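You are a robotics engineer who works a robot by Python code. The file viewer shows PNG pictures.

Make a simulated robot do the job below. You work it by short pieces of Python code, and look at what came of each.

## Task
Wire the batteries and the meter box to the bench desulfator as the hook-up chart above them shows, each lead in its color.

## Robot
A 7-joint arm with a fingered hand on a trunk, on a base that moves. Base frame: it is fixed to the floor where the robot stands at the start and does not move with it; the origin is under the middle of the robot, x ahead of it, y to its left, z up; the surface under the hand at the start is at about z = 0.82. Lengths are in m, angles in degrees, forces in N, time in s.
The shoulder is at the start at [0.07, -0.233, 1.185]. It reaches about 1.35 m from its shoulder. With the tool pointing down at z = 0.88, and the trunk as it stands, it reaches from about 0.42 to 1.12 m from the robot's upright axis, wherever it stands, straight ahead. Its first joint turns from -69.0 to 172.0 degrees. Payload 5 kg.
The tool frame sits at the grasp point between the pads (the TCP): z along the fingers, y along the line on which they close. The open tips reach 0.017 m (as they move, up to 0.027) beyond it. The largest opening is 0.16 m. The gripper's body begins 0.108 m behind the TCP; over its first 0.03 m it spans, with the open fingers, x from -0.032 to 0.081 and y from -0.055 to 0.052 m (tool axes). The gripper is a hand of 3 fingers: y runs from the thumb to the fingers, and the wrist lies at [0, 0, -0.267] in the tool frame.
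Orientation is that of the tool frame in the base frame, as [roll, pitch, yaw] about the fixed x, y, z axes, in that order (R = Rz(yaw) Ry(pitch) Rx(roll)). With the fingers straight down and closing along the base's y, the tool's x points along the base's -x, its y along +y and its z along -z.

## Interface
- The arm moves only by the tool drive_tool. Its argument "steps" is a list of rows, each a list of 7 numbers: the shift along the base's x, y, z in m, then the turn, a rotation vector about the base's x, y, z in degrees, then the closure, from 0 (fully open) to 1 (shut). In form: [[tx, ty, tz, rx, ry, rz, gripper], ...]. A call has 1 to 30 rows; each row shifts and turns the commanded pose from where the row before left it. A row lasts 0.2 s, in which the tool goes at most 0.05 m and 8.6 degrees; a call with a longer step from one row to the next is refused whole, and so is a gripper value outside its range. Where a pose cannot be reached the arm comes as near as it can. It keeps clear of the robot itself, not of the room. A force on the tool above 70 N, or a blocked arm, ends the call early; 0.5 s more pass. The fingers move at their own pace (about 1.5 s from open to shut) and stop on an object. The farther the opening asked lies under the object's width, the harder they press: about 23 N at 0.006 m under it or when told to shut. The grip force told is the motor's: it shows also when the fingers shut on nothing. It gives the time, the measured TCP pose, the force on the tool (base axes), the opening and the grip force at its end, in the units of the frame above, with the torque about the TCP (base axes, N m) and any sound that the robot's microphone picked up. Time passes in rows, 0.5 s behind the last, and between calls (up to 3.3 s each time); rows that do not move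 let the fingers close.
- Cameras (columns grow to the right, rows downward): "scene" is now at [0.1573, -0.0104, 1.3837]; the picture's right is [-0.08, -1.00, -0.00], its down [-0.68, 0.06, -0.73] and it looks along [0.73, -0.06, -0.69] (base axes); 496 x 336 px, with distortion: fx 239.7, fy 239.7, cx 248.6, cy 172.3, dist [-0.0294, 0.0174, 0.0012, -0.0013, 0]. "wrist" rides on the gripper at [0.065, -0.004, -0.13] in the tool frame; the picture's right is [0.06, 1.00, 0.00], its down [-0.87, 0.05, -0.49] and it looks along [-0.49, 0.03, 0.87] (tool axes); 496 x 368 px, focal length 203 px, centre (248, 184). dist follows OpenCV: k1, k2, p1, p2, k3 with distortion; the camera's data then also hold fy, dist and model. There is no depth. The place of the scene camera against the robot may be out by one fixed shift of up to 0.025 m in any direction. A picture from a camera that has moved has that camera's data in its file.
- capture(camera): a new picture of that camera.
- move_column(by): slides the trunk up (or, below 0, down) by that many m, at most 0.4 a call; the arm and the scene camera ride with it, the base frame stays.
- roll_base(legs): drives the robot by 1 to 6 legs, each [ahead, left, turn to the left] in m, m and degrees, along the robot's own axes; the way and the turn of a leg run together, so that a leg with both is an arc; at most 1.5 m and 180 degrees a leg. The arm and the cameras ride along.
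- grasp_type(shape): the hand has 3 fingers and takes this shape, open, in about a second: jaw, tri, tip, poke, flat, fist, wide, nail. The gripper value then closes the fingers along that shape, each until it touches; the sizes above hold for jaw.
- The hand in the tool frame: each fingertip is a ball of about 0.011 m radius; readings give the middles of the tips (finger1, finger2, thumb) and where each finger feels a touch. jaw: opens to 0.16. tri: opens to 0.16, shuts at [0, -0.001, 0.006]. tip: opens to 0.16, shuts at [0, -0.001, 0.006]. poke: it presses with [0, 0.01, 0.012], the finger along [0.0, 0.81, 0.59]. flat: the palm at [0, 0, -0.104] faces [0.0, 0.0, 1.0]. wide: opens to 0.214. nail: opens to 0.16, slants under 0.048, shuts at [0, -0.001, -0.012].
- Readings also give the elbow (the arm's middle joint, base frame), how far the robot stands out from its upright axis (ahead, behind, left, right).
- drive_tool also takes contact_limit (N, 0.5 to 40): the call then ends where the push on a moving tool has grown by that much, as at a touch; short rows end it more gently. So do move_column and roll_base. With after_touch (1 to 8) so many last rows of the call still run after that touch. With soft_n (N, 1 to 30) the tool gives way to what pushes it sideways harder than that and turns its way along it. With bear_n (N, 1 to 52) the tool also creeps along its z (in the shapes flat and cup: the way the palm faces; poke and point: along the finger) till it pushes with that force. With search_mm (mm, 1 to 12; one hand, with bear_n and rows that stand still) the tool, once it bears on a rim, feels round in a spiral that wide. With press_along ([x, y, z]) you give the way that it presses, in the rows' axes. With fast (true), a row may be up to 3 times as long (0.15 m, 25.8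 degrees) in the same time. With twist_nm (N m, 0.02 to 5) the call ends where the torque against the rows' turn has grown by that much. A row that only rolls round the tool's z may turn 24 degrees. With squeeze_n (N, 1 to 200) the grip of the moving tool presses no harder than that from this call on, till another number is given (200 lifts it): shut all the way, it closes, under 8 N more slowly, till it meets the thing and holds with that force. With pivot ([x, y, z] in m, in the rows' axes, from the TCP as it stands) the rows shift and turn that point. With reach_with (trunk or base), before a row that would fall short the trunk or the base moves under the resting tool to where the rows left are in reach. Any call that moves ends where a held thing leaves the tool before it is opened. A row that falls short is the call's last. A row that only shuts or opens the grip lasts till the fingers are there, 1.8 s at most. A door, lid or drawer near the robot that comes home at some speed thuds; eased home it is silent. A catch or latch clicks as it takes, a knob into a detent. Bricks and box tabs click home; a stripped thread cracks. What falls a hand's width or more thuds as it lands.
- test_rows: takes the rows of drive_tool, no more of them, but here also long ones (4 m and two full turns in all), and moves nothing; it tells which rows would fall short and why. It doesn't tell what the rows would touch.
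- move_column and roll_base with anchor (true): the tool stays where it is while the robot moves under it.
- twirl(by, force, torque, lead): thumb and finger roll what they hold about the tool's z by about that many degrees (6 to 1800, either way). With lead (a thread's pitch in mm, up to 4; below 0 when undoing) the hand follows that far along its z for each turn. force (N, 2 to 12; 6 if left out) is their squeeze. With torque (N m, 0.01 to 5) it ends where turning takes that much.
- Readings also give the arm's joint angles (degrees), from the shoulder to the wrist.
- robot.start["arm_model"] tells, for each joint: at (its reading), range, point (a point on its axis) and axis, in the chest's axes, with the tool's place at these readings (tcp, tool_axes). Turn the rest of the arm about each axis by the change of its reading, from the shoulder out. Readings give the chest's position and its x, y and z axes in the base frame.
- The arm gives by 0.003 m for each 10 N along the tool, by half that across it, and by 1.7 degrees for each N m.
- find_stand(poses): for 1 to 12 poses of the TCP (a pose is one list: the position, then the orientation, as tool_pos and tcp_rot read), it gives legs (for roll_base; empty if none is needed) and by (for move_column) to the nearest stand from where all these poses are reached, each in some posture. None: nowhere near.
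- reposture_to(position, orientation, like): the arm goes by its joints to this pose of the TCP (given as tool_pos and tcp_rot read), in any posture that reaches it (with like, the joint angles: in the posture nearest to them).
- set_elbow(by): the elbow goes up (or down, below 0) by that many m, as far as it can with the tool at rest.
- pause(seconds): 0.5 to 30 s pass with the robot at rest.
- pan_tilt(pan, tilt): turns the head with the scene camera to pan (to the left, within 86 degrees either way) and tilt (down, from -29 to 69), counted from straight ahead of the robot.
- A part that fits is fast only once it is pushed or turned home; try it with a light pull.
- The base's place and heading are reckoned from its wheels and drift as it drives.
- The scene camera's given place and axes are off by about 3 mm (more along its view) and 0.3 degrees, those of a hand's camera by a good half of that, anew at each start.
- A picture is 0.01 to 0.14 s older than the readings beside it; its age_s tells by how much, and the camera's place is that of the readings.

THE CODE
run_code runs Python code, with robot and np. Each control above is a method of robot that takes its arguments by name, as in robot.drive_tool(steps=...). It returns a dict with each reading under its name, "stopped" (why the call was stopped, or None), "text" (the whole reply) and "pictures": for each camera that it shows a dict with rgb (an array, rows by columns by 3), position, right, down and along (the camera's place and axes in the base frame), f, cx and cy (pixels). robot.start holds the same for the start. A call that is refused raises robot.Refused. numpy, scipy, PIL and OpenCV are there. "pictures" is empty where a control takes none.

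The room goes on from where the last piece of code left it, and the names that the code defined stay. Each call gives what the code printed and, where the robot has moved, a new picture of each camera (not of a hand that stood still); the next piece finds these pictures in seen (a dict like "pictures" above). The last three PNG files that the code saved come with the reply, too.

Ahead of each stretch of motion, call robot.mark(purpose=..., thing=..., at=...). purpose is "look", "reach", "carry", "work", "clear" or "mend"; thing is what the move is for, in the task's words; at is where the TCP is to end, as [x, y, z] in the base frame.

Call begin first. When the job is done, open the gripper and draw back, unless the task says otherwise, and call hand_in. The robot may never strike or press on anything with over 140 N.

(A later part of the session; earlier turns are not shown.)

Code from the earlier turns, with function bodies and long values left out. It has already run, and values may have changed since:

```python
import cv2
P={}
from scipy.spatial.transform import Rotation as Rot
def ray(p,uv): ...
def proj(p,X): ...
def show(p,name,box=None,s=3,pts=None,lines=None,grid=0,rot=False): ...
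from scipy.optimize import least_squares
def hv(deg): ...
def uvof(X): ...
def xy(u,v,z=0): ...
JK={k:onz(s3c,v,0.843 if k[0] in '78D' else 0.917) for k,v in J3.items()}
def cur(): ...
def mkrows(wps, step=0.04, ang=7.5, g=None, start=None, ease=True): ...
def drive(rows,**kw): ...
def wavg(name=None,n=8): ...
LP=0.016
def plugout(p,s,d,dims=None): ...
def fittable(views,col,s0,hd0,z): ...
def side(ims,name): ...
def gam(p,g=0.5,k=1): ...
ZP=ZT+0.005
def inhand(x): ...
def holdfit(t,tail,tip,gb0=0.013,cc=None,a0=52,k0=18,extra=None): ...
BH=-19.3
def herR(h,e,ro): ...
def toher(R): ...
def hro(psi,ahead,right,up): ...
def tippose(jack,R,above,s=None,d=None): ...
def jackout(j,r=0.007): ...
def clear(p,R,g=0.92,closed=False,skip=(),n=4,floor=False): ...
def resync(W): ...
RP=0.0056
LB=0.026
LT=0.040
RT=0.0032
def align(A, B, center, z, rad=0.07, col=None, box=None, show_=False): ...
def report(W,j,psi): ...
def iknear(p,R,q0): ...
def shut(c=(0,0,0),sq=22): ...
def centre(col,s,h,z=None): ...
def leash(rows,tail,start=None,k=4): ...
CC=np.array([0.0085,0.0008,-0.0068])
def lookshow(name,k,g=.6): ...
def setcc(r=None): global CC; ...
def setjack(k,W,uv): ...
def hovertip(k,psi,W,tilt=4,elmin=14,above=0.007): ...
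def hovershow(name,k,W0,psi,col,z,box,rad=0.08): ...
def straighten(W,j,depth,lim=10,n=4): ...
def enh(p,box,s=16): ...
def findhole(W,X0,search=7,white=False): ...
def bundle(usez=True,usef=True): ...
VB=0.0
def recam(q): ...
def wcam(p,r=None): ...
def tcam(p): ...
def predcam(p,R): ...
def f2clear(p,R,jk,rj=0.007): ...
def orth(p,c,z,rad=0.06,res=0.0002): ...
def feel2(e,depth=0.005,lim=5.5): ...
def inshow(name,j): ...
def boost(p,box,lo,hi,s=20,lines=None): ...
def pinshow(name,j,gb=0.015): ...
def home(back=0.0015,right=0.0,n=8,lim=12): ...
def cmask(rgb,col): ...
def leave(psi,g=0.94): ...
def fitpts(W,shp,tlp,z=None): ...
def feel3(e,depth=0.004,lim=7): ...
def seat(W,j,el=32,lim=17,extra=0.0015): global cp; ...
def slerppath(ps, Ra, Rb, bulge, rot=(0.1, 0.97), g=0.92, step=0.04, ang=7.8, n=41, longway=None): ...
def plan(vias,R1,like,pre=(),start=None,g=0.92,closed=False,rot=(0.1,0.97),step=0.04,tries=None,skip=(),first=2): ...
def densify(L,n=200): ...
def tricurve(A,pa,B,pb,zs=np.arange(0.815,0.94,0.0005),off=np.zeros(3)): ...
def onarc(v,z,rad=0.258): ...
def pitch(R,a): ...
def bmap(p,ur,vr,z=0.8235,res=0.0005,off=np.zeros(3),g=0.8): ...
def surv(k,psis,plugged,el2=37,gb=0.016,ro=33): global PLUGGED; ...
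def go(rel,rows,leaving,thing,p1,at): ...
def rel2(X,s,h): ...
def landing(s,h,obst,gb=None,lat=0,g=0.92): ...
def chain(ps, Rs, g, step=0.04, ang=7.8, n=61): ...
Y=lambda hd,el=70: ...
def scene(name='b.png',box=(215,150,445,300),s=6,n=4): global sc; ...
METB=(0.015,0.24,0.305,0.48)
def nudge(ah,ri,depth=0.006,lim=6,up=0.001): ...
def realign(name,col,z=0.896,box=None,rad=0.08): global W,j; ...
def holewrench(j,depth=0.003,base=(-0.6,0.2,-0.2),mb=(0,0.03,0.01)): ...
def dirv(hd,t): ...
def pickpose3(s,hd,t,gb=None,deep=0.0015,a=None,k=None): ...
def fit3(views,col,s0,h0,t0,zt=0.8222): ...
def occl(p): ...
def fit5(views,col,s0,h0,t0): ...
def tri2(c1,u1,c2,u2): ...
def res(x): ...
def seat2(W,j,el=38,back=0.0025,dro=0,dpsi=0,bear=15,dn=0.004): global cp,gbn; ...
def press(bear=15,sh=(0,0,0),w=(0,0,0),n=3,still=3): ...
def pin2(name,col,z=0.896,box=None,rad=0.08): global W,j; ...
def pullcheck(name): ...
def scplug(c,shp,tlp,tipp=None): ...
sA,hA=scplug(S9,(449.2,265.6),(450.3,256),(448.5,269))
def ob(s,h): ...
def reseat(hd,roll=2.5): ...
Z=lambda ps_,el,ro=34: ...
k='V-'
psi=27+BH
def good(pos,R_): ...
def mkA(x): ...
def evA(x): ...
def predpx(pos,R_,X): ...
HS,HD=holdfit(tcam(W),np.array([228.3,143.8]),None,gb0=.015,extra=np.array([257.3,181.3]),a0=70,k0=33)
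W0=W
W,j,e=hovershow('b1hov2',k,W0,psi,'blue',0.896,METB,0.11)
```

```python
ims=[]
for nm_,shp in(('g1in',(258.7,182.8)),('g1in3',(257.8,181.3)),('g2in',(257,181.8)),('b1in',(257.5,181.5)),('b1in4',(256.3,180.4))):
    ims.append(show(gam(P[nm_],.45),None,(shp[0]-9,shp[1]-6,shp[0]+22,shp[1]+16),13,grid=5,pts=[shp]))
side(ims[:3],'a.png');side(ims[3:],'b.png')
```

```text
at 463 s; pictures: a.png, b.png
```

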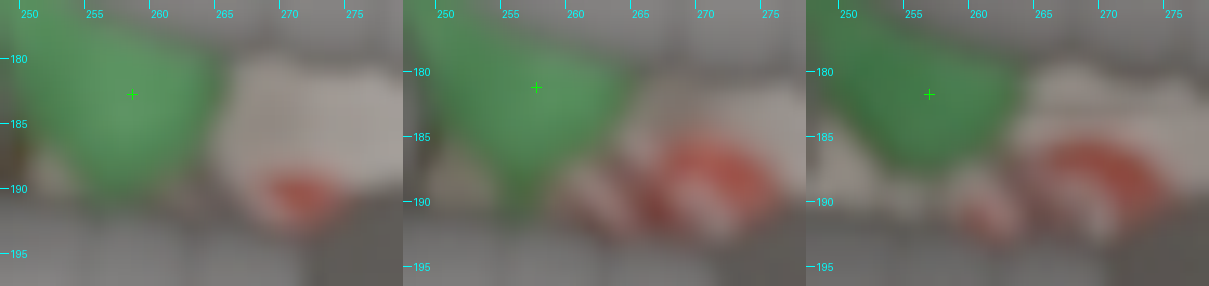

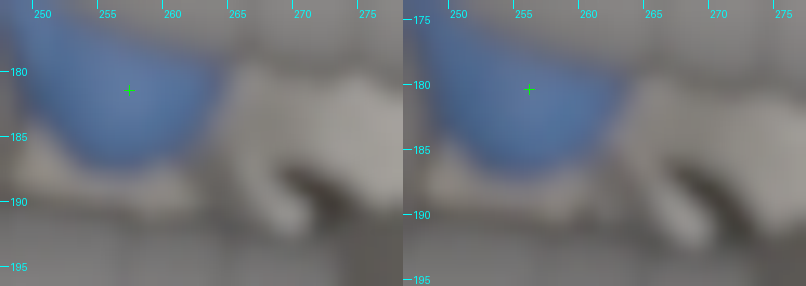

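```python
robot.mark(purpose="work", thing="press the blue plug into VOLTS−", at=list(map(float,cur()[0]-[0,0,0.016])))
b=hro(psi,0.0010,-0.0016,0)
r=drive([[float(b[0]/2),float(b[1]/2),0,0,0,0,1.0]]*2+[[0,0,-0.001,0,0,0,1.0]]*7,contact_limit=5)
realign('b1in5','blue',box=METB,rad=0.11);holewrench(j)
side([show(gam(W,.5),None,(218,130,284,206),10,grid=5,lines=jackout(j)[:2]),show(gam(W,.5),None,(246,172,280,206),20,grid=5)],'a.png')
```

```text
pos [1.1476, 0.3011, 0.937] rot [-129.4, -49.8, -53.0] F [-0.7, 0.6, 1.5] M [-0.01, 0.02, 0.0] open 0.0 gf 5.7 q [76.7, 37.8, -126.2, 100.4, 25.6, -56.4, -143.2] STOP: stopped in row 8: the force on the tool changed by as much as was asked; the commanded pose now lies on the row's line, as far along as the tool got
    fingertips: [[0.0146, 0.0106, -0.0115], [-0.0155, 0.004, -0.0138], [0.0005, -0.0096, -0.0131]]
    touch: [[0.0105, 0.0041, -0.0065], -, [0.004, -0.0026, -0.008]]
    joints allow a turn about the tool's z of: [360.0, -50.0]
    stopped in row 8: the force on the tool changed by as much as was asked; the commanded pose now lies on the row's line, as far along as the tool got
align mm [-1.09  0.61 -0.02] ncc 0.95 n 2116
tip->jack ahead 0.1 right 0.7 down 1.2 mm pin lean ahead -4.8 right -0.4 deg
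(np.float64(5.2), 'f2d')
F [-0.1  0.4  1.7] M at hole [-0.008 -0.02  -0.007]
at 465 s; pictures: scene, wrist, a.png
```

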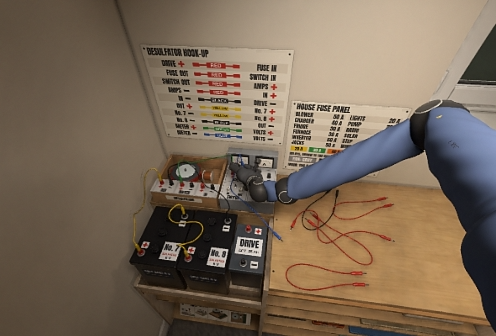

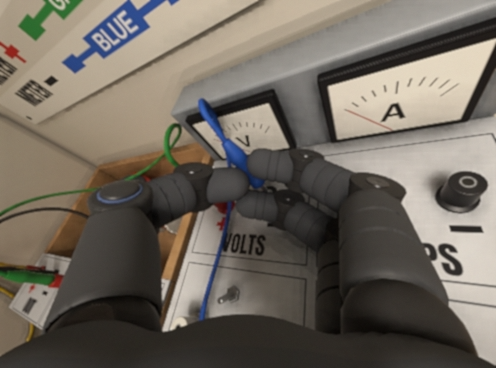

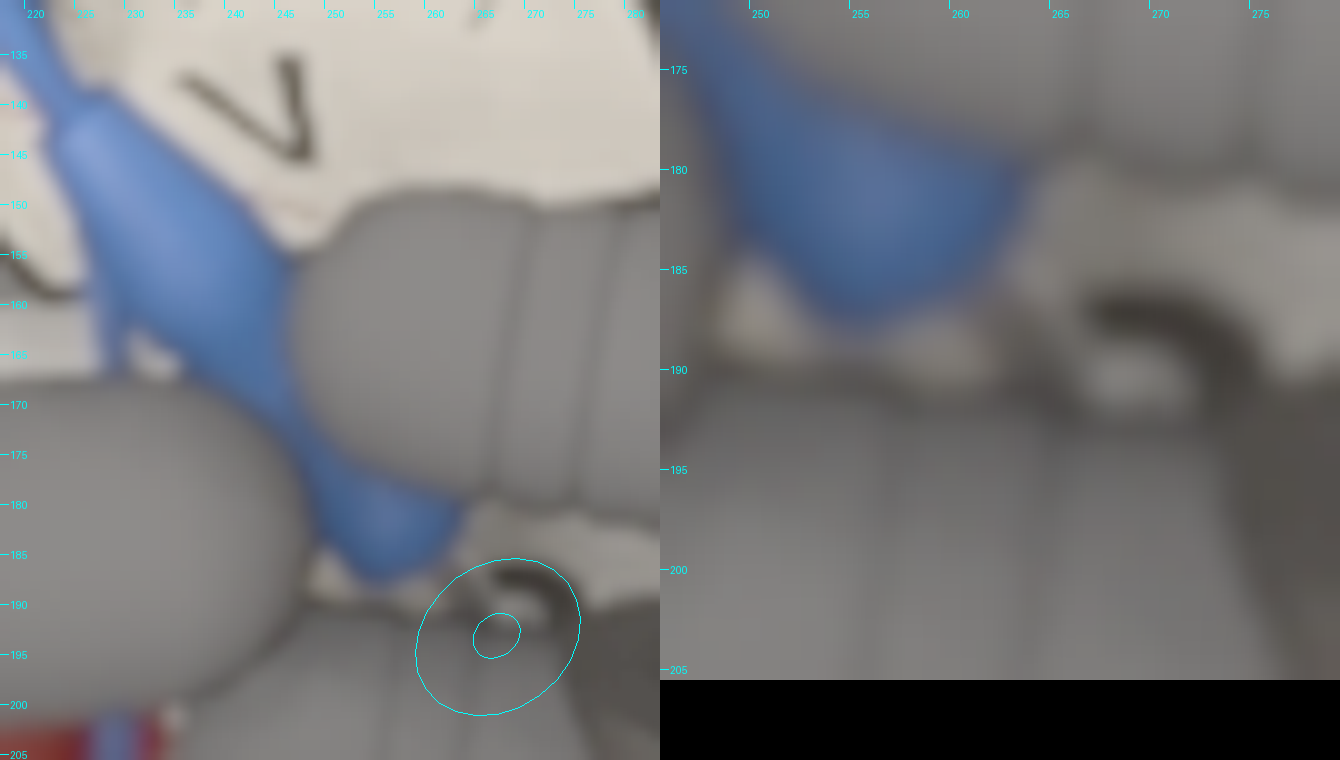

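```python
r=drive([[0,0,0,0,0,0,1.0]]*3,bear_n=8,search_mm=2,press_along=[0,0,-1]);print(r['text'])
realign('b1in6','blue',box=METB,rad=0.11);holewrench(j)
side([show(gam(W,.5),None,(218,130,284,206),10,grid=5,lines=jackout(j)[:2]),show(gam(W,.5),None,(246,172,280,206),20,grid=5)],'a.png')
```

```text
pos [1.1497, 0.3034, 0.9344] rot [-129.4, -49.8, -53.1] F [0.1, 0.0, 8.6] M [-0.11, 0.11, 0.03] open 0.0 gf 21.8 q [76.1, 37.6, -125.7, 100.0, 25.8, -56.3, -143.7] STOP: None
    mean force: [-0.09, 0.48, 4.64]
    fingertips: [[0.0146, 0.0106, -0.0115], [-0.0148, 0.0019, -0.0151], [-0.0006, -0.009, -0.0135]]
    touch: [[0.0102, 0.0052, -0.0044], -, [0.0024, -0.0023, -0.0058]]
    joints allow a turn about the tool's z of: [360.0, -50.0]
    the tool went since the first touch: [0.0001, 0.0013, -0.0017]
clock: 481.4
tool_pos: [1.1497, 0.3034, 0.9344]
tcp_rot: [-129.4, -49.8, -53.1]
ft_force: [0.1, 0.0, 8.6]
mean force: [-0.09, 0.48, 4.64]
moment: [-0.11, 0.11, 0.03]
opening: 0.0
gripper_force: 21.8
shape: nail
fingertips: [[0.0146, 0.0106, -0.0115], [-0.0148, 0.0019, -0.0151], [-0.0006, -0.009, -0.0135]]
touch: [[0.0102, 0.0052, -0.0044], -, [0.0024, -0.0023, -0.0058]]
joint angles: [76.1, 37.6, -125.7, 100.0, 25.8, -56.3, -143.7]
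elbow: [0.7462, -0.0898, 1.3565]
joints allow a turn about the tool's z of: [360.0, -50.0]
the tool went since the first touch: [0.0001, 0.0013, -0.0017]
trunk travel left (down, up): [-0.88, 0.06]
robot x, y, heading: [0.228, 0.4598, -0.1]
stands out: [0.928, 0.28, 0.28, 0.657]
chest position: [0.2362, 0.4548, 1.4894]
chest axes: [[1.0, 0.0013, -0.004], [-0.0013, 1.0, 0.0039], [0.004, -0.0039, 1.0]]
head pan, tilt: [-12.0, 44.0]
align mm [-0.49  0.28 -0.01] ncc 0.96 n 2312
tip->jack ahead -0.8 right 3.2 down -1.0 mm pin lean ahead -4.8 right -0.3 deg
(np.float64(3.6), 'f2d')
F [ 0.7 -0.2  8.8] M at hole [-0.016  0.043  0.012]
at 481 s; pictures: scene, wrist, a.png
```

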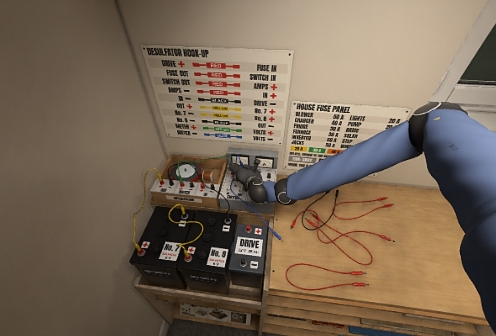

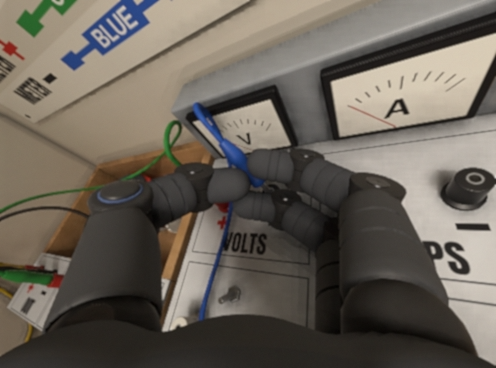

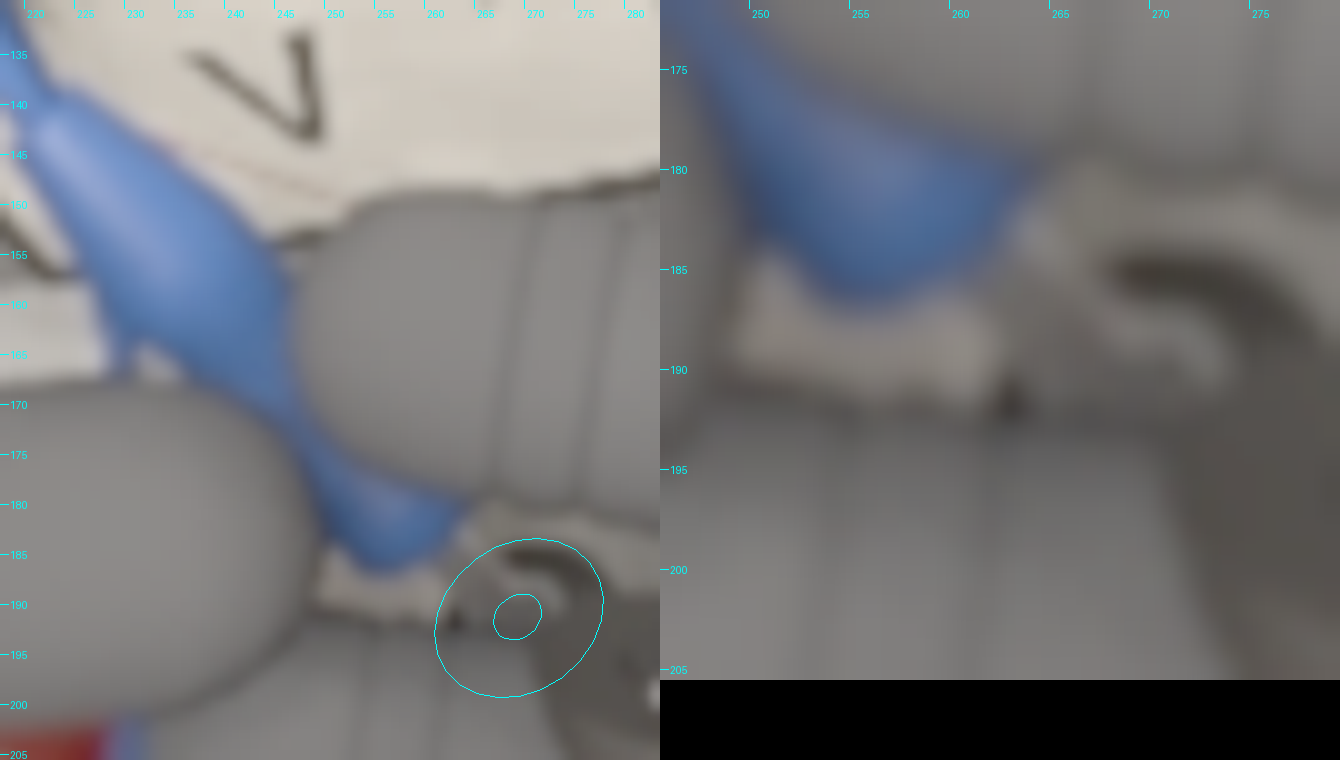

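```python
setcc();print(CC)
HS,HD=holdfit(tcam(W),np.array([223.7,141.6]),None,gb0=.0125,extra=np.array([256.7,179.7]),a0=74,k0=38)
report(W,j,psi);cp=HS-(HS-CC)@HD*HD;gbn=(HS-CC)@HD;pw=W['tp']+W['tR']@cp;print('pinch rel jack',(pw-j)@hv(psi)*1e3,(pw-j)@hv(psi-90)*1e3,(pw-j)[2]*1e3,toher(W['tR']))
for el in(42,46,50):
    R2=herR(psi,el,33);pb=j+[0,0,gbn]-R2@cp;print(el,f2clear(pb,R2,j),clear(pb,R2,closed=True,skip=(k,),n=3))
side([show(gam(W,.6),None,(218,130,284,206),10,grid=5,lines=list(plugout(tcam(W),HS,HD)))],'a.png')
```

```text
[ 0.0072  0.0011 -0.0058]
hold [ 0.0077  0.0016 -0.0056 73.9241 36.7087  0.0121] res [ 0.8  0.9  0.4 -0.2 -0.1  0.1 -0.4  0.4] tip [-0.014   0.0178  0.0022]
tip->jack ahead -0.5 right 2.0 down 0.4 mm pin lean ahead -8.2 right 3.0 deg
pinch rel jack 4.48977062836954 -3.503246831398657 28.143748015290182 [ 4.7606 24.1661 33.1092]
42 (np.float64(3.8), 'f2d') [('boxes', (0.0041, 'f2m')), ('V+plug', (0.0085, 'thm')), ('A+', (0.0085, 'f1m'))]
46 (np.float64(4.6), 'f2d') [('boxes', (0.0064, 'f2m')), ('V+plug', (0.0073, 'thm')), ('A+', (0.0101, 'f1m'))]
50 (np.float64(5.0), 'thn') [('V+plug', (0.0061, 'thm')), ('boxes', (0.0088, 'f2m')), ('A+', (0.0114, 'f1m'))]
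at 481 s; pictures: a.png
```

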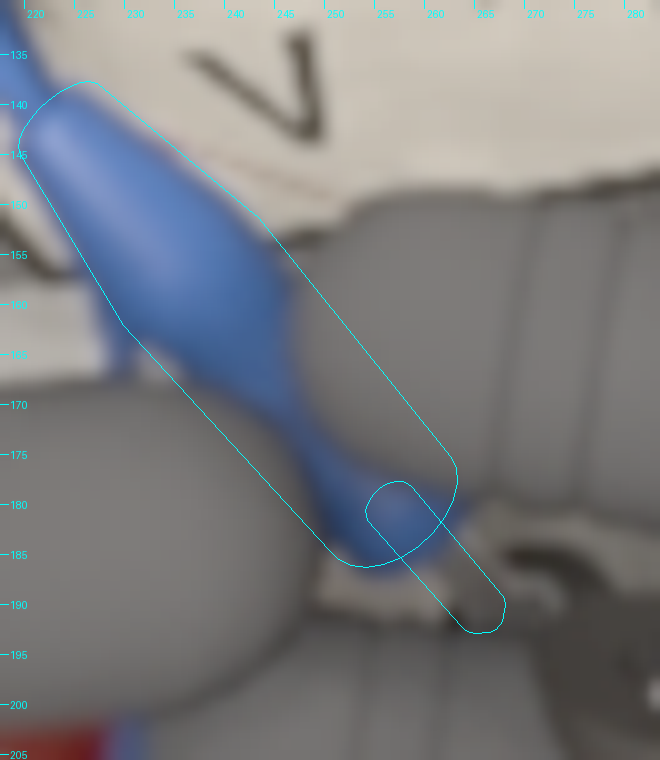

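```python
def turnpress(R2,sh,bear,n=5,still=2):
    p,R=cur();w=np.degrees((Rot.from_matrix(R2)*Rot.from_matrix(R).inv()).as_rotvec())
    rows=[[*map(float,np.array(sh)/n),*map(float,w/n),1.0]]*n+[[0,0,0,0,0,0,1.0]]*still
    r=drive(rows,bear_n=bear,press_along=[0,0,-1],pivot=list(map(float,R@cp)));return 'snap' in r['text']
ok=turnpress(herR(psi-2,32,33.5),hro(psi,-0.0062,0.003,0),11,n=5,still=2);print(ok)
pin2('b1in7','blue',box=METB,rad=0.11)
```

```text
pos [1.1407, 0.2988, 0.9226] rot [-138.7, -44.9, -45.5] F [-0.7, 0.9, 7.7] M [-0.06, 0.02, -0.05] open 0.0 gf 20.3 q [75.2, 40.4, -117.9, 101.2, 5.4, -53.5, -133.3] STOP: None
    mean force: [-0.85, 0.09, 3.69]
    fingertips: [[0.0146, 0.0106, -0.0115], [-0.0151, 0.0029, -0.0147], [-0.0001, -0.0095, -0.0131]]
    touch: [[0.0102, 0.0038, -0.0058], -, [0.0034, -0.0024, -0.0063]]
    joints allow a turn about the tool's z of: [340.0, -60.0]
False
align mm [-0.95  0.31 -0.02] ncc 0.89 n 2392
pinch rel jack mm: ahead -3.1 right -0.3 up 16.8 (np.float64(5.3), 'f2d')
F [-0.1  0.7  7.9] M at hole [-0.025  0.009 -0.061]
at 483 s; pictures: scene, wrist, a.png
```

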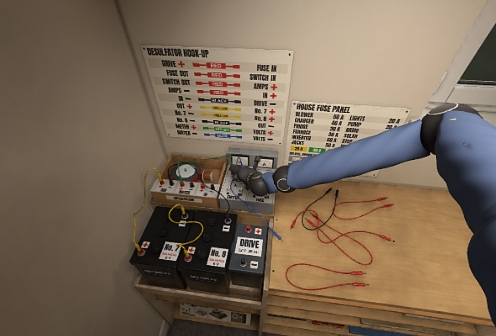

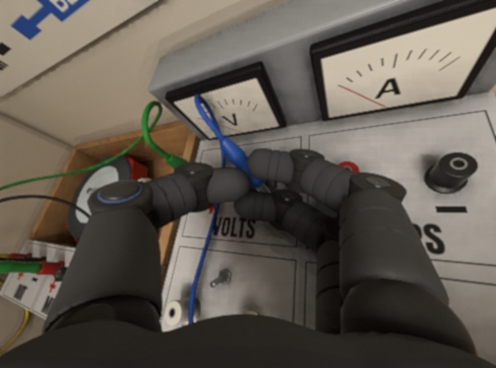

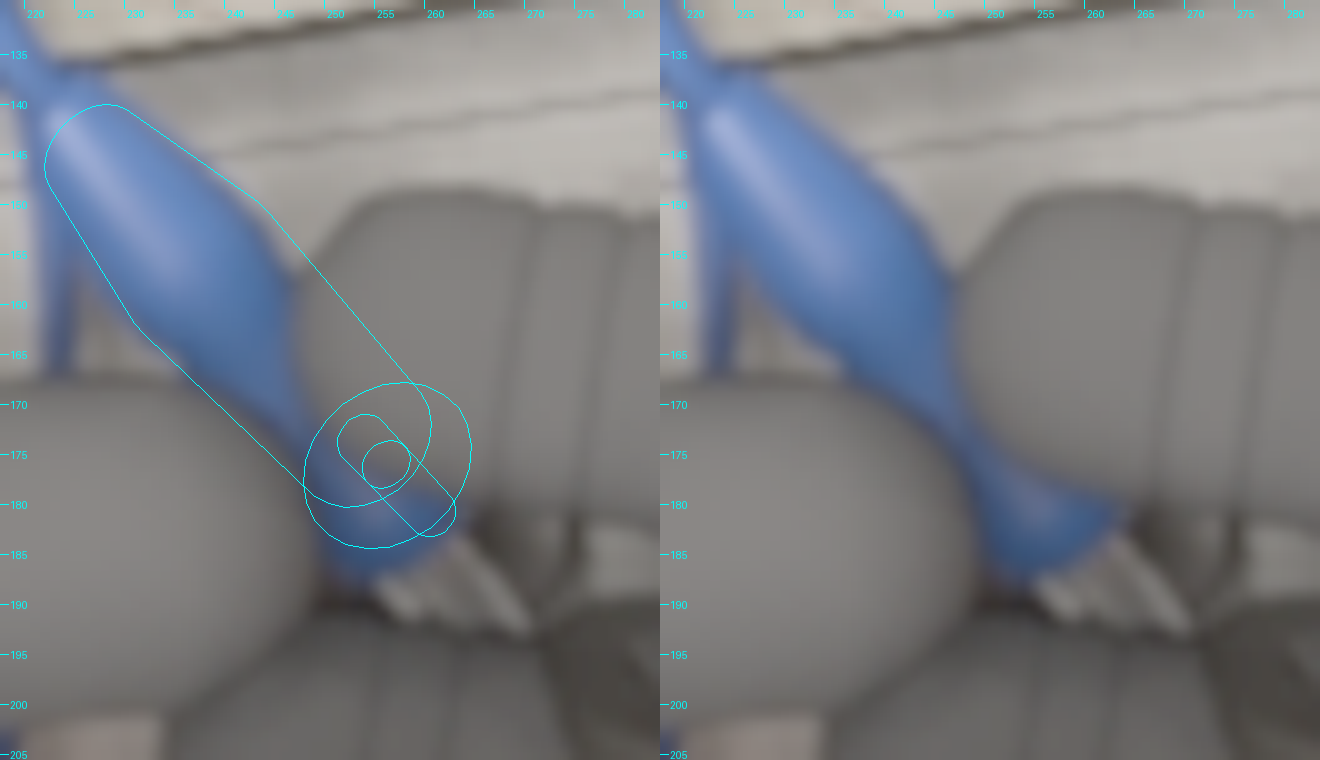

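```python
robot.mark(purpose="mend", thing="blue pin off the VOLTS− post", at=list(map(float,cur()[0]+[0,0,0.016])))
r=drive([[0,0,0.007,0,0,0,1.0]]*3)
W=wavg('b1in8',20);print(VB,toher(W['tR']))
dx=align(W0,W,JK[k],0.896,0.11,'blue',METB);j=JK[k]+dx
side([show(gam(W,.5),None,(218,130,284,206),10,grid=5,lines=jackout(j)[:2]),show(gam(W,.5),None,(246,172,280,206),20,grid=5)],'a.png')
```

```text
pos [1.1416, 0.299, 0.9391] rot [-138.7, -44.9, -45.4] F [0.2, -0.2, -0.5] M [0.04, 0.01, 0.01] open 0.0 gf 8.6 q [76.0, 41.3, -116.8, 102.8, 3.1, -54.0, -132.5] STOP: None
    fingertips: [[0.0146, 0.0106, -0.0115], [-0.0151, 0.0029, -0.0147], [-0.0001, -0.0095, -0.0131]]
    touch: [[0.0107, 0.005, -0.0059], -, [0.0048, -0.0018, -0.0059]]
    joints allow a turn about the tool's z of: [340.0, -70.0]
0.0 [ 5.6457 32.1064 33.3798]
align mm [-1.05 -0.11 -0.01] ncc 0.96 n 1586
at 484 s; pictures: scene, wrist, a.png
```

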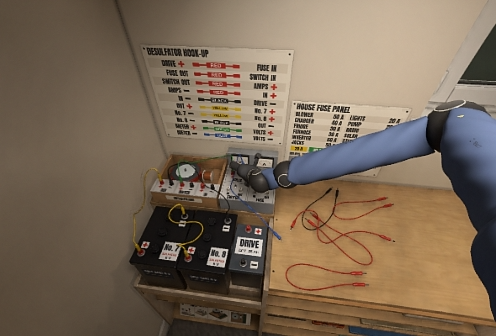

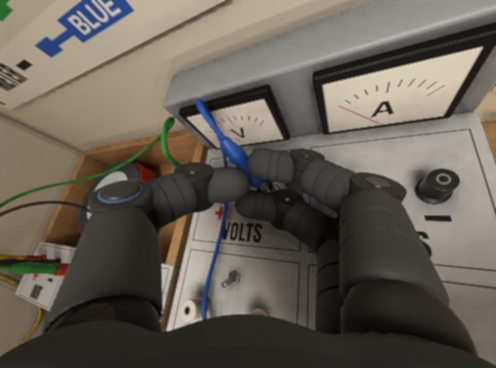

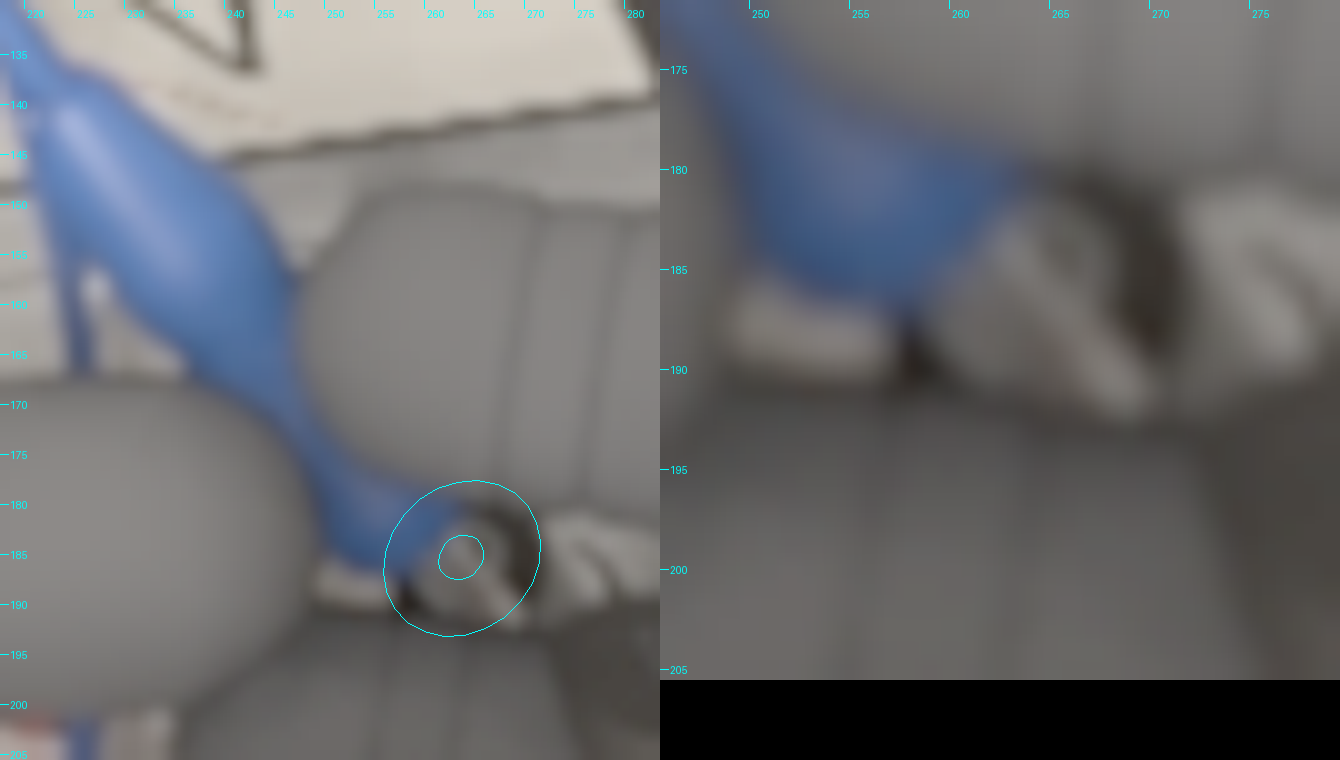

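```python
print(RP,LB,LT,RT,LP)
def rectify(p,s,h,z=ZP,sc_=14,L=(-0.048,0.022),w=0.010):
    al=np.arange(L[0],L[1],1e-3/sc_);la=np.arange(-w,w,1e-3/sc_);A,B=np.meshgrid(al,la)
    X=np.array(s)[None]+A.reshape(-1,1)*hv(h)+B.reshape(-1,1)*hv(h-90);X[:,2]=z;uv=proj(p,X).astype('f4')
    im=cv2.remap(gam(p,.7)['rgb'],uv[:,0].reshape(A.shape),uv[:,1].reshape(A.shape),cv2.INTER_CUBIC)
    for x_ in np.arange(-45,21,5):
        c_=int(round((x_*1e-3-L[0])*1e3*sc_));cv2.line(im,(c_,0),(c_,18),(0,255,255),1);cv2.putText(im,str(x_),(c_+2,30),0,.4,(0,255,255))
    for y_ in(-5,0,5):cv2.line(im,(0,int((w*1e3+y_)*sc_)),(25,int((w*1e3+y_)*sc_)),(0,255,255),1)
    return im
from PIL import Image
pA=P['b1hov'];sa,ha,_=fittable([pA],'blue',sA,hA,ZP);sb,hb,_=fittable([pA],'blue',xy(-0.6636,0.1313,ZP),150.6+BH,ZP)
ims=[rectify(pA,sa,ha),rectify(pA,sb,hb),rectify(P['b1up'],sb,hb)]
Image.fromarray(np.vstack(ims)).save('a.png')
for p_,s_ in((pA,sa),(pA,sb),(P['b1up'],sb)):
    d=s_-np.array(p_['position']);print('ray angle to axis',np.degrees(np.arccos(d@hv(hb)/np.linalg.norm(d))),np.linalg.norm(d))
```

```text
0.0056 0.026 0.04 0.0032 0.016
ray angle to axis 56.58854911300876 0.19634771396521142
ray angle to axis 56.247032783356055 0.1946770562173132
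ray angle to axis 50.877287230311296 0.15966591348480585
at 484 s; pictures: a.png
```

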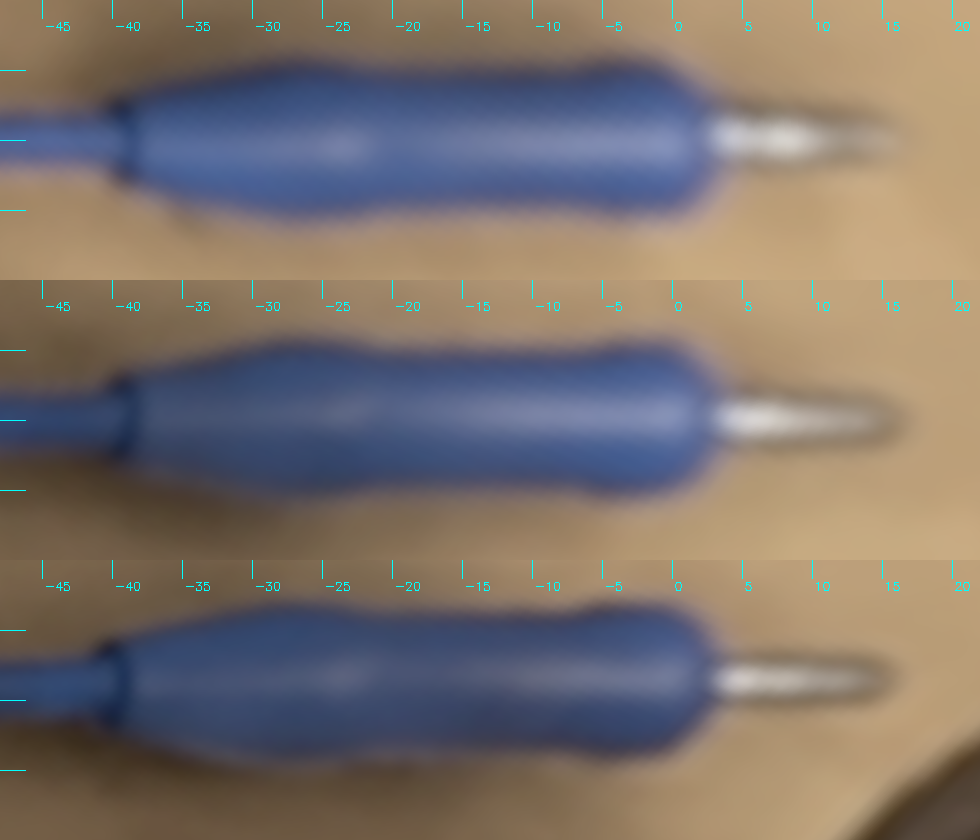

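```python
show(gam(P['b1look'],.8),'a.png',(160,0,450,160),4,grid=10)
show(gam(P['b1in8'],.8),'b.png',(150,0,496,190),3.4,grid=10)
```

```text
at 484 s; pictures: a.png, b.png
```

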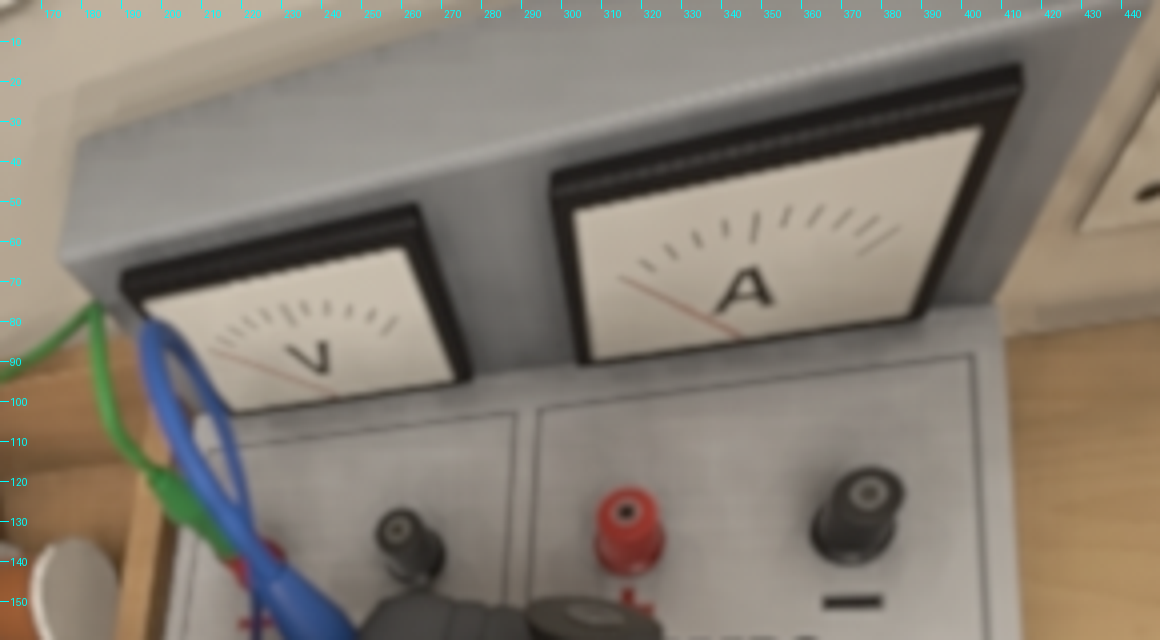

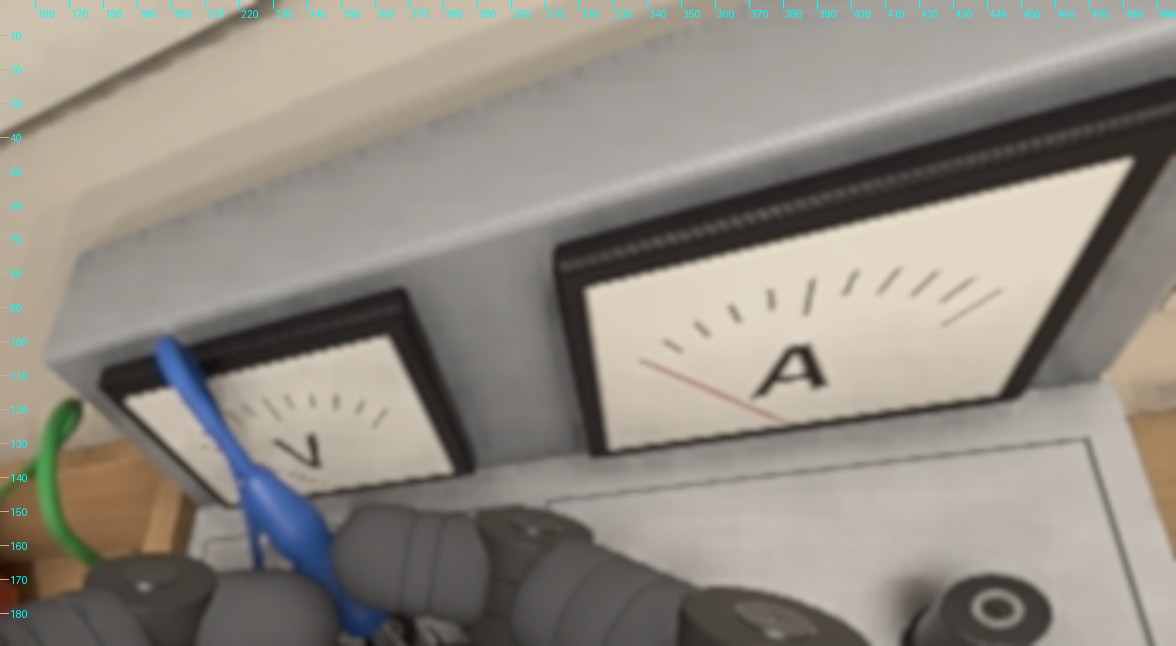

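```python
def ray_(c,u):
    o=np.array(c['position']);d=ray(c,u);return o,np.array(d)/np.linalg.norm(d)
def tri2(c1,u1,c2,u2):
    A=[];b=[]
    for c,u in((c1,u1),(c2,u2)):
        o,d=ray_(c,u);Pm=np.eye(3)-np.outer(d,d);A.append(Pm);b.append(Pm@o)
    X,res_,_,_=np.linalg.lstsq(np.vstack(A),np.concatenate(b),rcond=None);return X,np.sqrt(res_[0])*1e3
for a_,b_ in[((260.5,61.7),(264.7,98.3)),((272.5,94.5),(283.5,138.7)),((302.7,52.5),(322,84.5)),((308,89.7),(329,132)),((405,31.5),(483,45.5)),((388,78.5),(443.5,116.5)),((175.5,64.5),(163.5,105.5)),((407.5,75.5),(473,112)),((376.7,123),(442.3,178.3))]:
    X,e_=tri2(P['b1look'],a_,P['b1in8'],b_);print(np.round(uvof(X),4),round(e_,1))
```

```text
Traceback (most recent call last):
  File "code285", line 9, in <module>
    X,e_=tri2(P['b1look'],a_,P['b1in8'],b_);print(np.round(uvof(X),4),round(e_,1))
         ~~~~^^^^^^^^^^^^^^^^^^^^^^^^^^^^^^
  File "code285", line 6, in tri2
    o,d=ray_(c,u);Pm=np.eye(3)-np.outer(d,d);A.append(Pm);b.append(Pm@o)
                     ~~~~~~~~~^~~~~~~~~~~~~~
ValueError: operands could not be broadcast together with shapes (3,3) (6,6)
at 484 s; pictures: none, as the robot has not moved
```

```python
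def ray_(c,u):
    o,d=ray(c,u);return np.array(o),np.array(d)/np.linalg.norm(d)
for a_,b_ in[((260.5,61.7),(264.7,98.3)),((272.5,94.5),(283.5,138.7)),((302.7,52.5),(322,84.5)),((308,89.7),(329,132)),((405,31.5),(483,45.5)),((388,78.5),(443.5,116.5)),((175.5,64.5),(163.5,105.5)),((407.5,75.5),(473,112)),((376.7,123),(442.3,178.3))]:
    X,e_=tri2(P['b1look'],a_,P['b1in8'],b_);print(np.round(uvof(X),4),round(e_,1))
```

```text
[0.151  0.5149 0.9447] 0.0
[0.1609 0.5358 0.8594] 1.1
[0.1078 0.5104 0.9492] 1.2
[0.1045 0.4845 0.9303] 0.8
[0.0338 0.5012 0.9577] 0.8
[0.0313 0.5042 0.9017] 0.9
[0.2397 0.5124 0.967 ] 0.6
[0.0138 0.5077 0.897 ] 0.9
[0.0458 0.4494 0.9192] 0.4
at 484 s; pictures: none, as the robot has not moved
```

```python
Sx=scene('b.png',(215,135,305,255),9,12)
def holdfit2(t,tail,root,gb0=0.015,cc=None,a0=72,k0=33,sig=(.0006,.0006,.0008)):
    cc=CC if cc is None else cc;o_=np.array(t['position'])
    def rootpt(s,d):
        n=o_-s;n-=(n@d)*d;return s+0.0053*n/np.linalg.norm(n)
    def res(x):
        s,d=inhand(x);return np.r_[(x[:3]-cc)/np.array(sig),(x[5]-gb0)/.004,(proj(t,s-LT*d)-tail)/.4,(proj(t,rootpt(s,d))-root)/.4]
    f=least_squares(res,[*cc,a0,k0,gb0],x_scale=[.001,.001,.001,1,1,.001]);s,d=inhand(f.x)
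    print('hold',np.round(f.x,4),'res',np.round(f.fun,1),'tip',s+LP*d);return s,d
for nm_,tl,rt in(('g1in',(229.3,143.8),(263.3,187.3)),('g2hov2',(228.4,145.3),(262,187.3)),('b1hov2',(227.5,143.3),(261.8,186)),('b1in5',(226,141.8),(261.3,184.8)),('b1in8',(224.3,139.3),(260.5,184))):
    s_,d_=holdfit2(tcam(P[nm_]),np.array(tl),np.array(rt),cc=np.array([0.008,0.0012,-0.0065]))
```

```text
noise 0.7162803082374852
hold [ 0.0087  0.0021 -0.006  77.8495 35.7342  0.0167] res [ 1.1  1.5  0.6  0.4 -0.3  0.2 -0.4  0.3] tip [-0.0173  0.0208  0.0009]
hold [ 0.0082  0.0015 -0.0063 74.5227 35.1457  0.0164] res [ 0.4  0.5  0.2  0.4 -0.1  0.1 -0.1  0.1] tip [-0.0174  0.0195  0.0023]
hold [ 0.0085  0.0018 -0.0062 75.4009 35.589   0.0153] res [ 0.8  0.9  0.4  0.1 -0.2  0.1 -0.3  0.2] tip [-0.0162  0.0194  0.0017]
hold [ 0.0085  0.0018 -0.0061 75.9336 36.2906  0.0141] res [ 0.9  1.   0.5 -0.2 -0.2  0.2 -0.3  0.3] tip [-0.015   0.0191  0.0012]
hold [ 0.0086  0.0018 -0.0061 79.0743 36.8616  0.0128] res [ 0.9  1.   0.5 -0.5 -0.2  0.1 -0.3  0.3] tip [-0.0141  0.0187 -0.0006]
at 484 s; pictures: b.png
```

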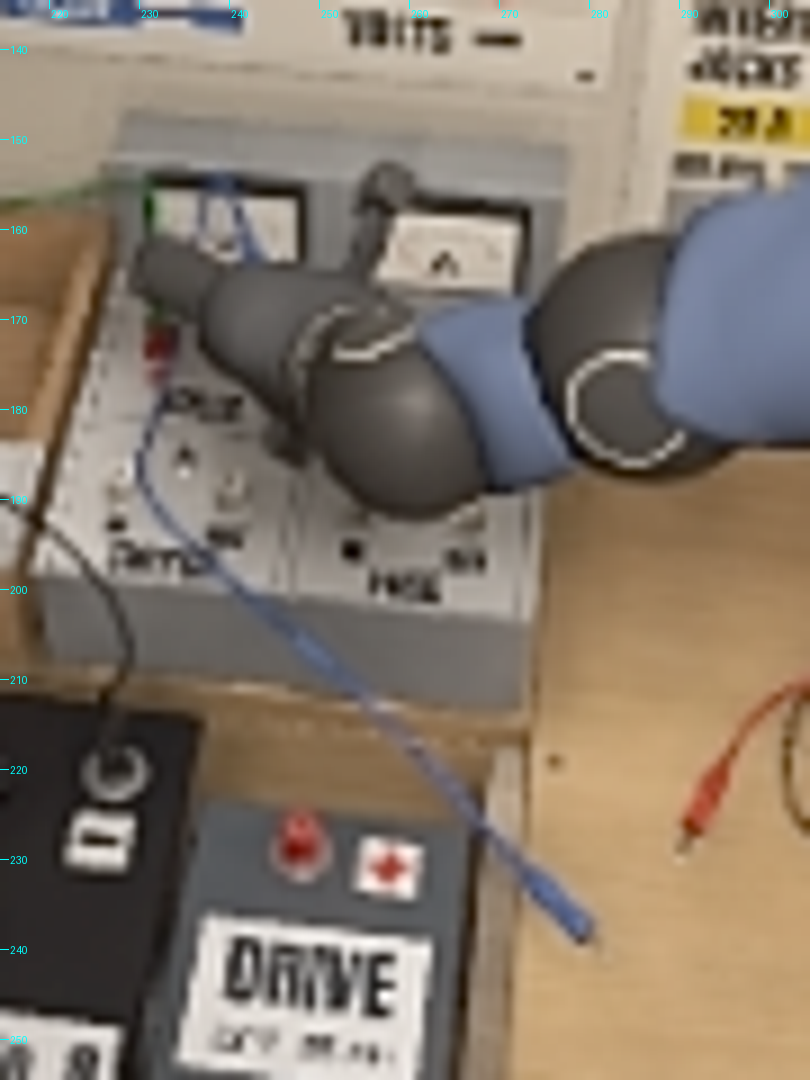

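```python
W=wavg('b1in8',20);setcc();print(CC)
HS,HD=holdfit2(tcam(W),np.array([224.3,139.3]),np.array([260.5,184]),gb0=0.013)
a_=np.degrees(np.arccos(HD[2]));kk=np.degrees(np.arctan2(HD[1],-HD[0]))
for el in(20,22,24):
    Ri=herR(psi-2,el,kk);print(el,clear(tippose(j,Ri,-0.003),Ri,closed=True,skip=(k,),n=3))
Ri=herR(psi-2,22,kk);ph=tippose(j,Ri,0.004)
rows=mkrows([(ph+[0,0,0.004],Ri),(ph,Ri)],step=0.008,ang=4,start=resync(W))
robot.mark(purpose="mend", thing="blue pin back over the VOLTS− hole", at=list(map(float,ph)))
r=drive(rows,squeeze_n=22)
realign('b1in9','blue',box=METB,rad=0.11)
side([show(gam(W,.5),None,(218,130,284,206),10,grid=5,lines=jackout(j)[:2]+list(plugout(tcam(W),HS,HD))),show(gam(W,.5),None,(246,172,280,206),20,grid=5)],'a.png')
```

```text
[ 0.0079  0.0012 -0.0062]
hold [ 0.0084  0.0018 -0.0058 79.3793 36.9487  0.0128] res [ 0.9  1.   0.5 -0.1 -0.2  0.1 -0.3  0.3] tip [-0.0142  0.0188 -0.0005]
20 [('boxes', (0.0, 'f2p')), ('FUI', (0.0062, 'f2p')), ('A+', (0.0084, 'f1m'))]
22 [('boxes', (0.0021, 'f2p')), ('V+plug', (0.0091, 'thm')), ('A+', (0.0092, 'f1m'))]
24 [('boxes', (0.0043, 'f2p')), ('V+plug', (0.0077, 'thm')), ('A+', (0.01, 'f1m'))]
pos [1.1511, 0.3015, 0.9407] rot [-123.9, -47.7, -57.5] F [-0.3, 0.2, -0.4] M [0.02, -0.04, 0.02] open 0.0 gf 8.8 q [75.1, 38.3, -125.6, 99.9, 31.4, -54.6, -145.0] STOP: None
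    fingertips: [[0.0146, 0.0106, -0.0115], [-0.0151, 0.0029, -0.0147], [-0.0001, -0.0095, -0.0131]]
    touch: [[0.0102, 0.0048, -0.0053], -, [0.0047, -0.0018, -0.0061]]
    joints allow a turn about the tool's z of: [360.0, -50.0]
align mm [-0.67  0.39 -0.02] ncc 0.95 n 2359
tip->jack ahead 0.6 right 0.1 down 6.8 mm pin lean ahead -11.2 right -0.4 deg
(np.float64(6.5), 'f2m')
at 486 s; pictures: scene, wrist, a.png
```

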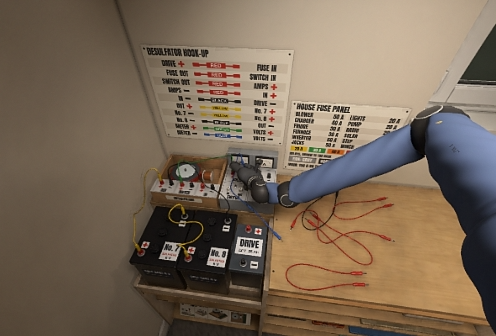

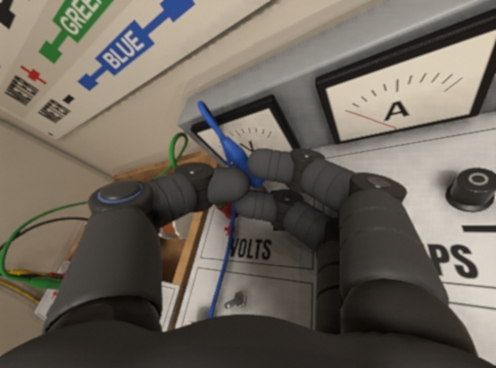

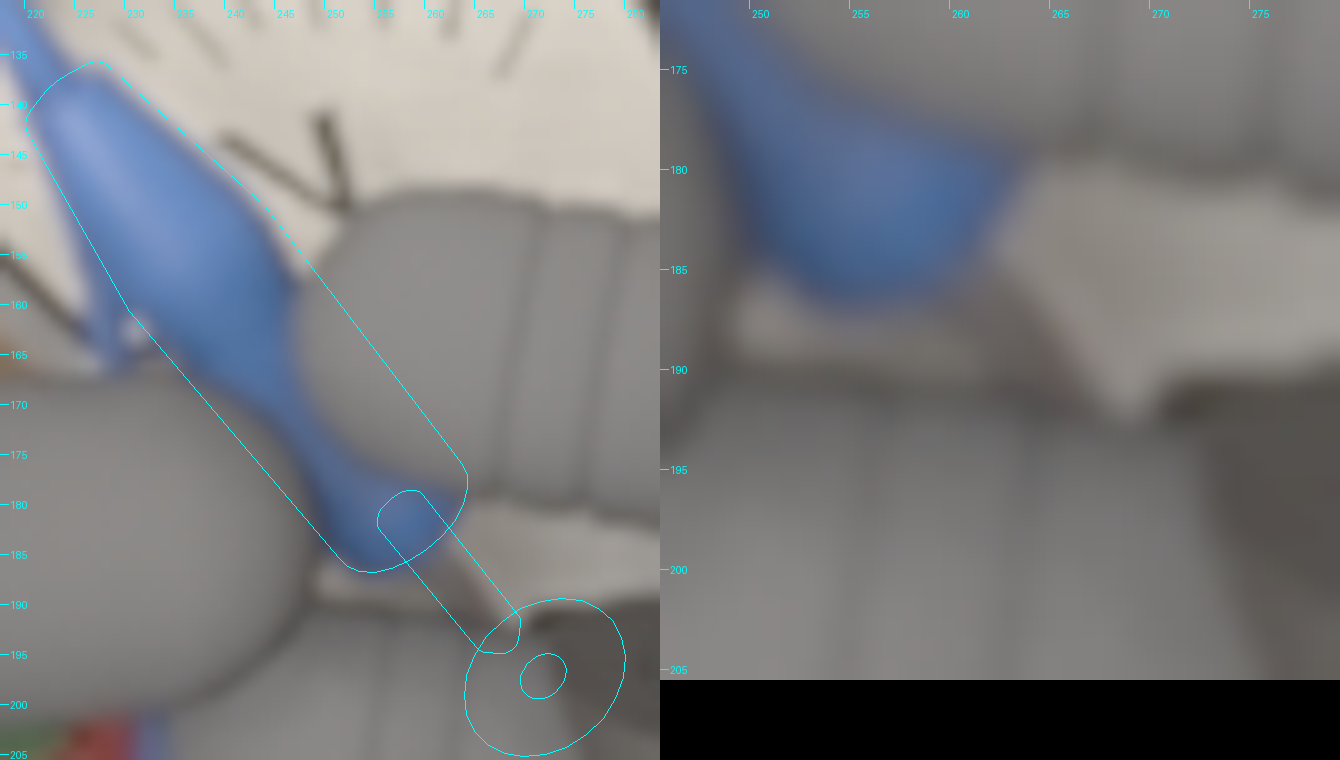

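```python
robot.mark(purpose="work", thing="press the blue plug into VOLTS−", at=list(map(float,cur()[0]-[0,0,0.022])))
r=feel3(hro(psi,0.0003,0.0008,-0.0055),0.006,4)
realign('b1in10','blue',box=METB,rad=0.11);holewrench(j)
side([show(gam(W,.5),None,(218,130,284,206),10,grid=5,lines=jackout(j)[:2]+list(plugout(tcam(W),HS,HD))),show(gam(W,.5),None,(246,172,280,206),20,grid=5)],'a.png')
```

```text
pos [1.1496, 0.3009, 0.9362] rot [-123.9, -47.7, -57.5] F [-2.5, -0.1, 2.3] M [-0.03, 0.07, -0.02] open 0.0 gf 5.4 q [74.7, 38.0, -125.7, 99.4, 31.6, -54.4, -145.0] STOP: stopped in row 7: the force on the tool changed by as much as was asked; the commanded pose now lies on the row's line, as far along as the tool got
    fingertips: [[0.0146, 0.0106, -0.0115], [-0.0153, 0.0038, -0.013], [-0.0001, -0.0095, -0.0131]]
    touch: [[0.0101, 0.0041, -0.0053], [-0.0138, 0.0159, -0.0095], [0.0038, -0.0033, -0.0055]]
    joints allow a turn about the tool's z of: [360.0, -50.0]
    stopped in row 7: the force on the tool changed by as much as was asked; the commanded pose now lies on the row's line, as far along as the tool got
align mm [-0.6   0.29 -0.02] ncc 0.94 n 2468
tip->jack ahead 1.0 right -0.1 down 1.9 mm pin lean ahead -11.3 right -0.4 deg
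(np.float64(3.0), 'f2d')
F [-1.9 -0.3  2.5] M at hole [-0.003 -0.024 -0.017]
at 488 s; pictures: scene, wrist, a.png
```

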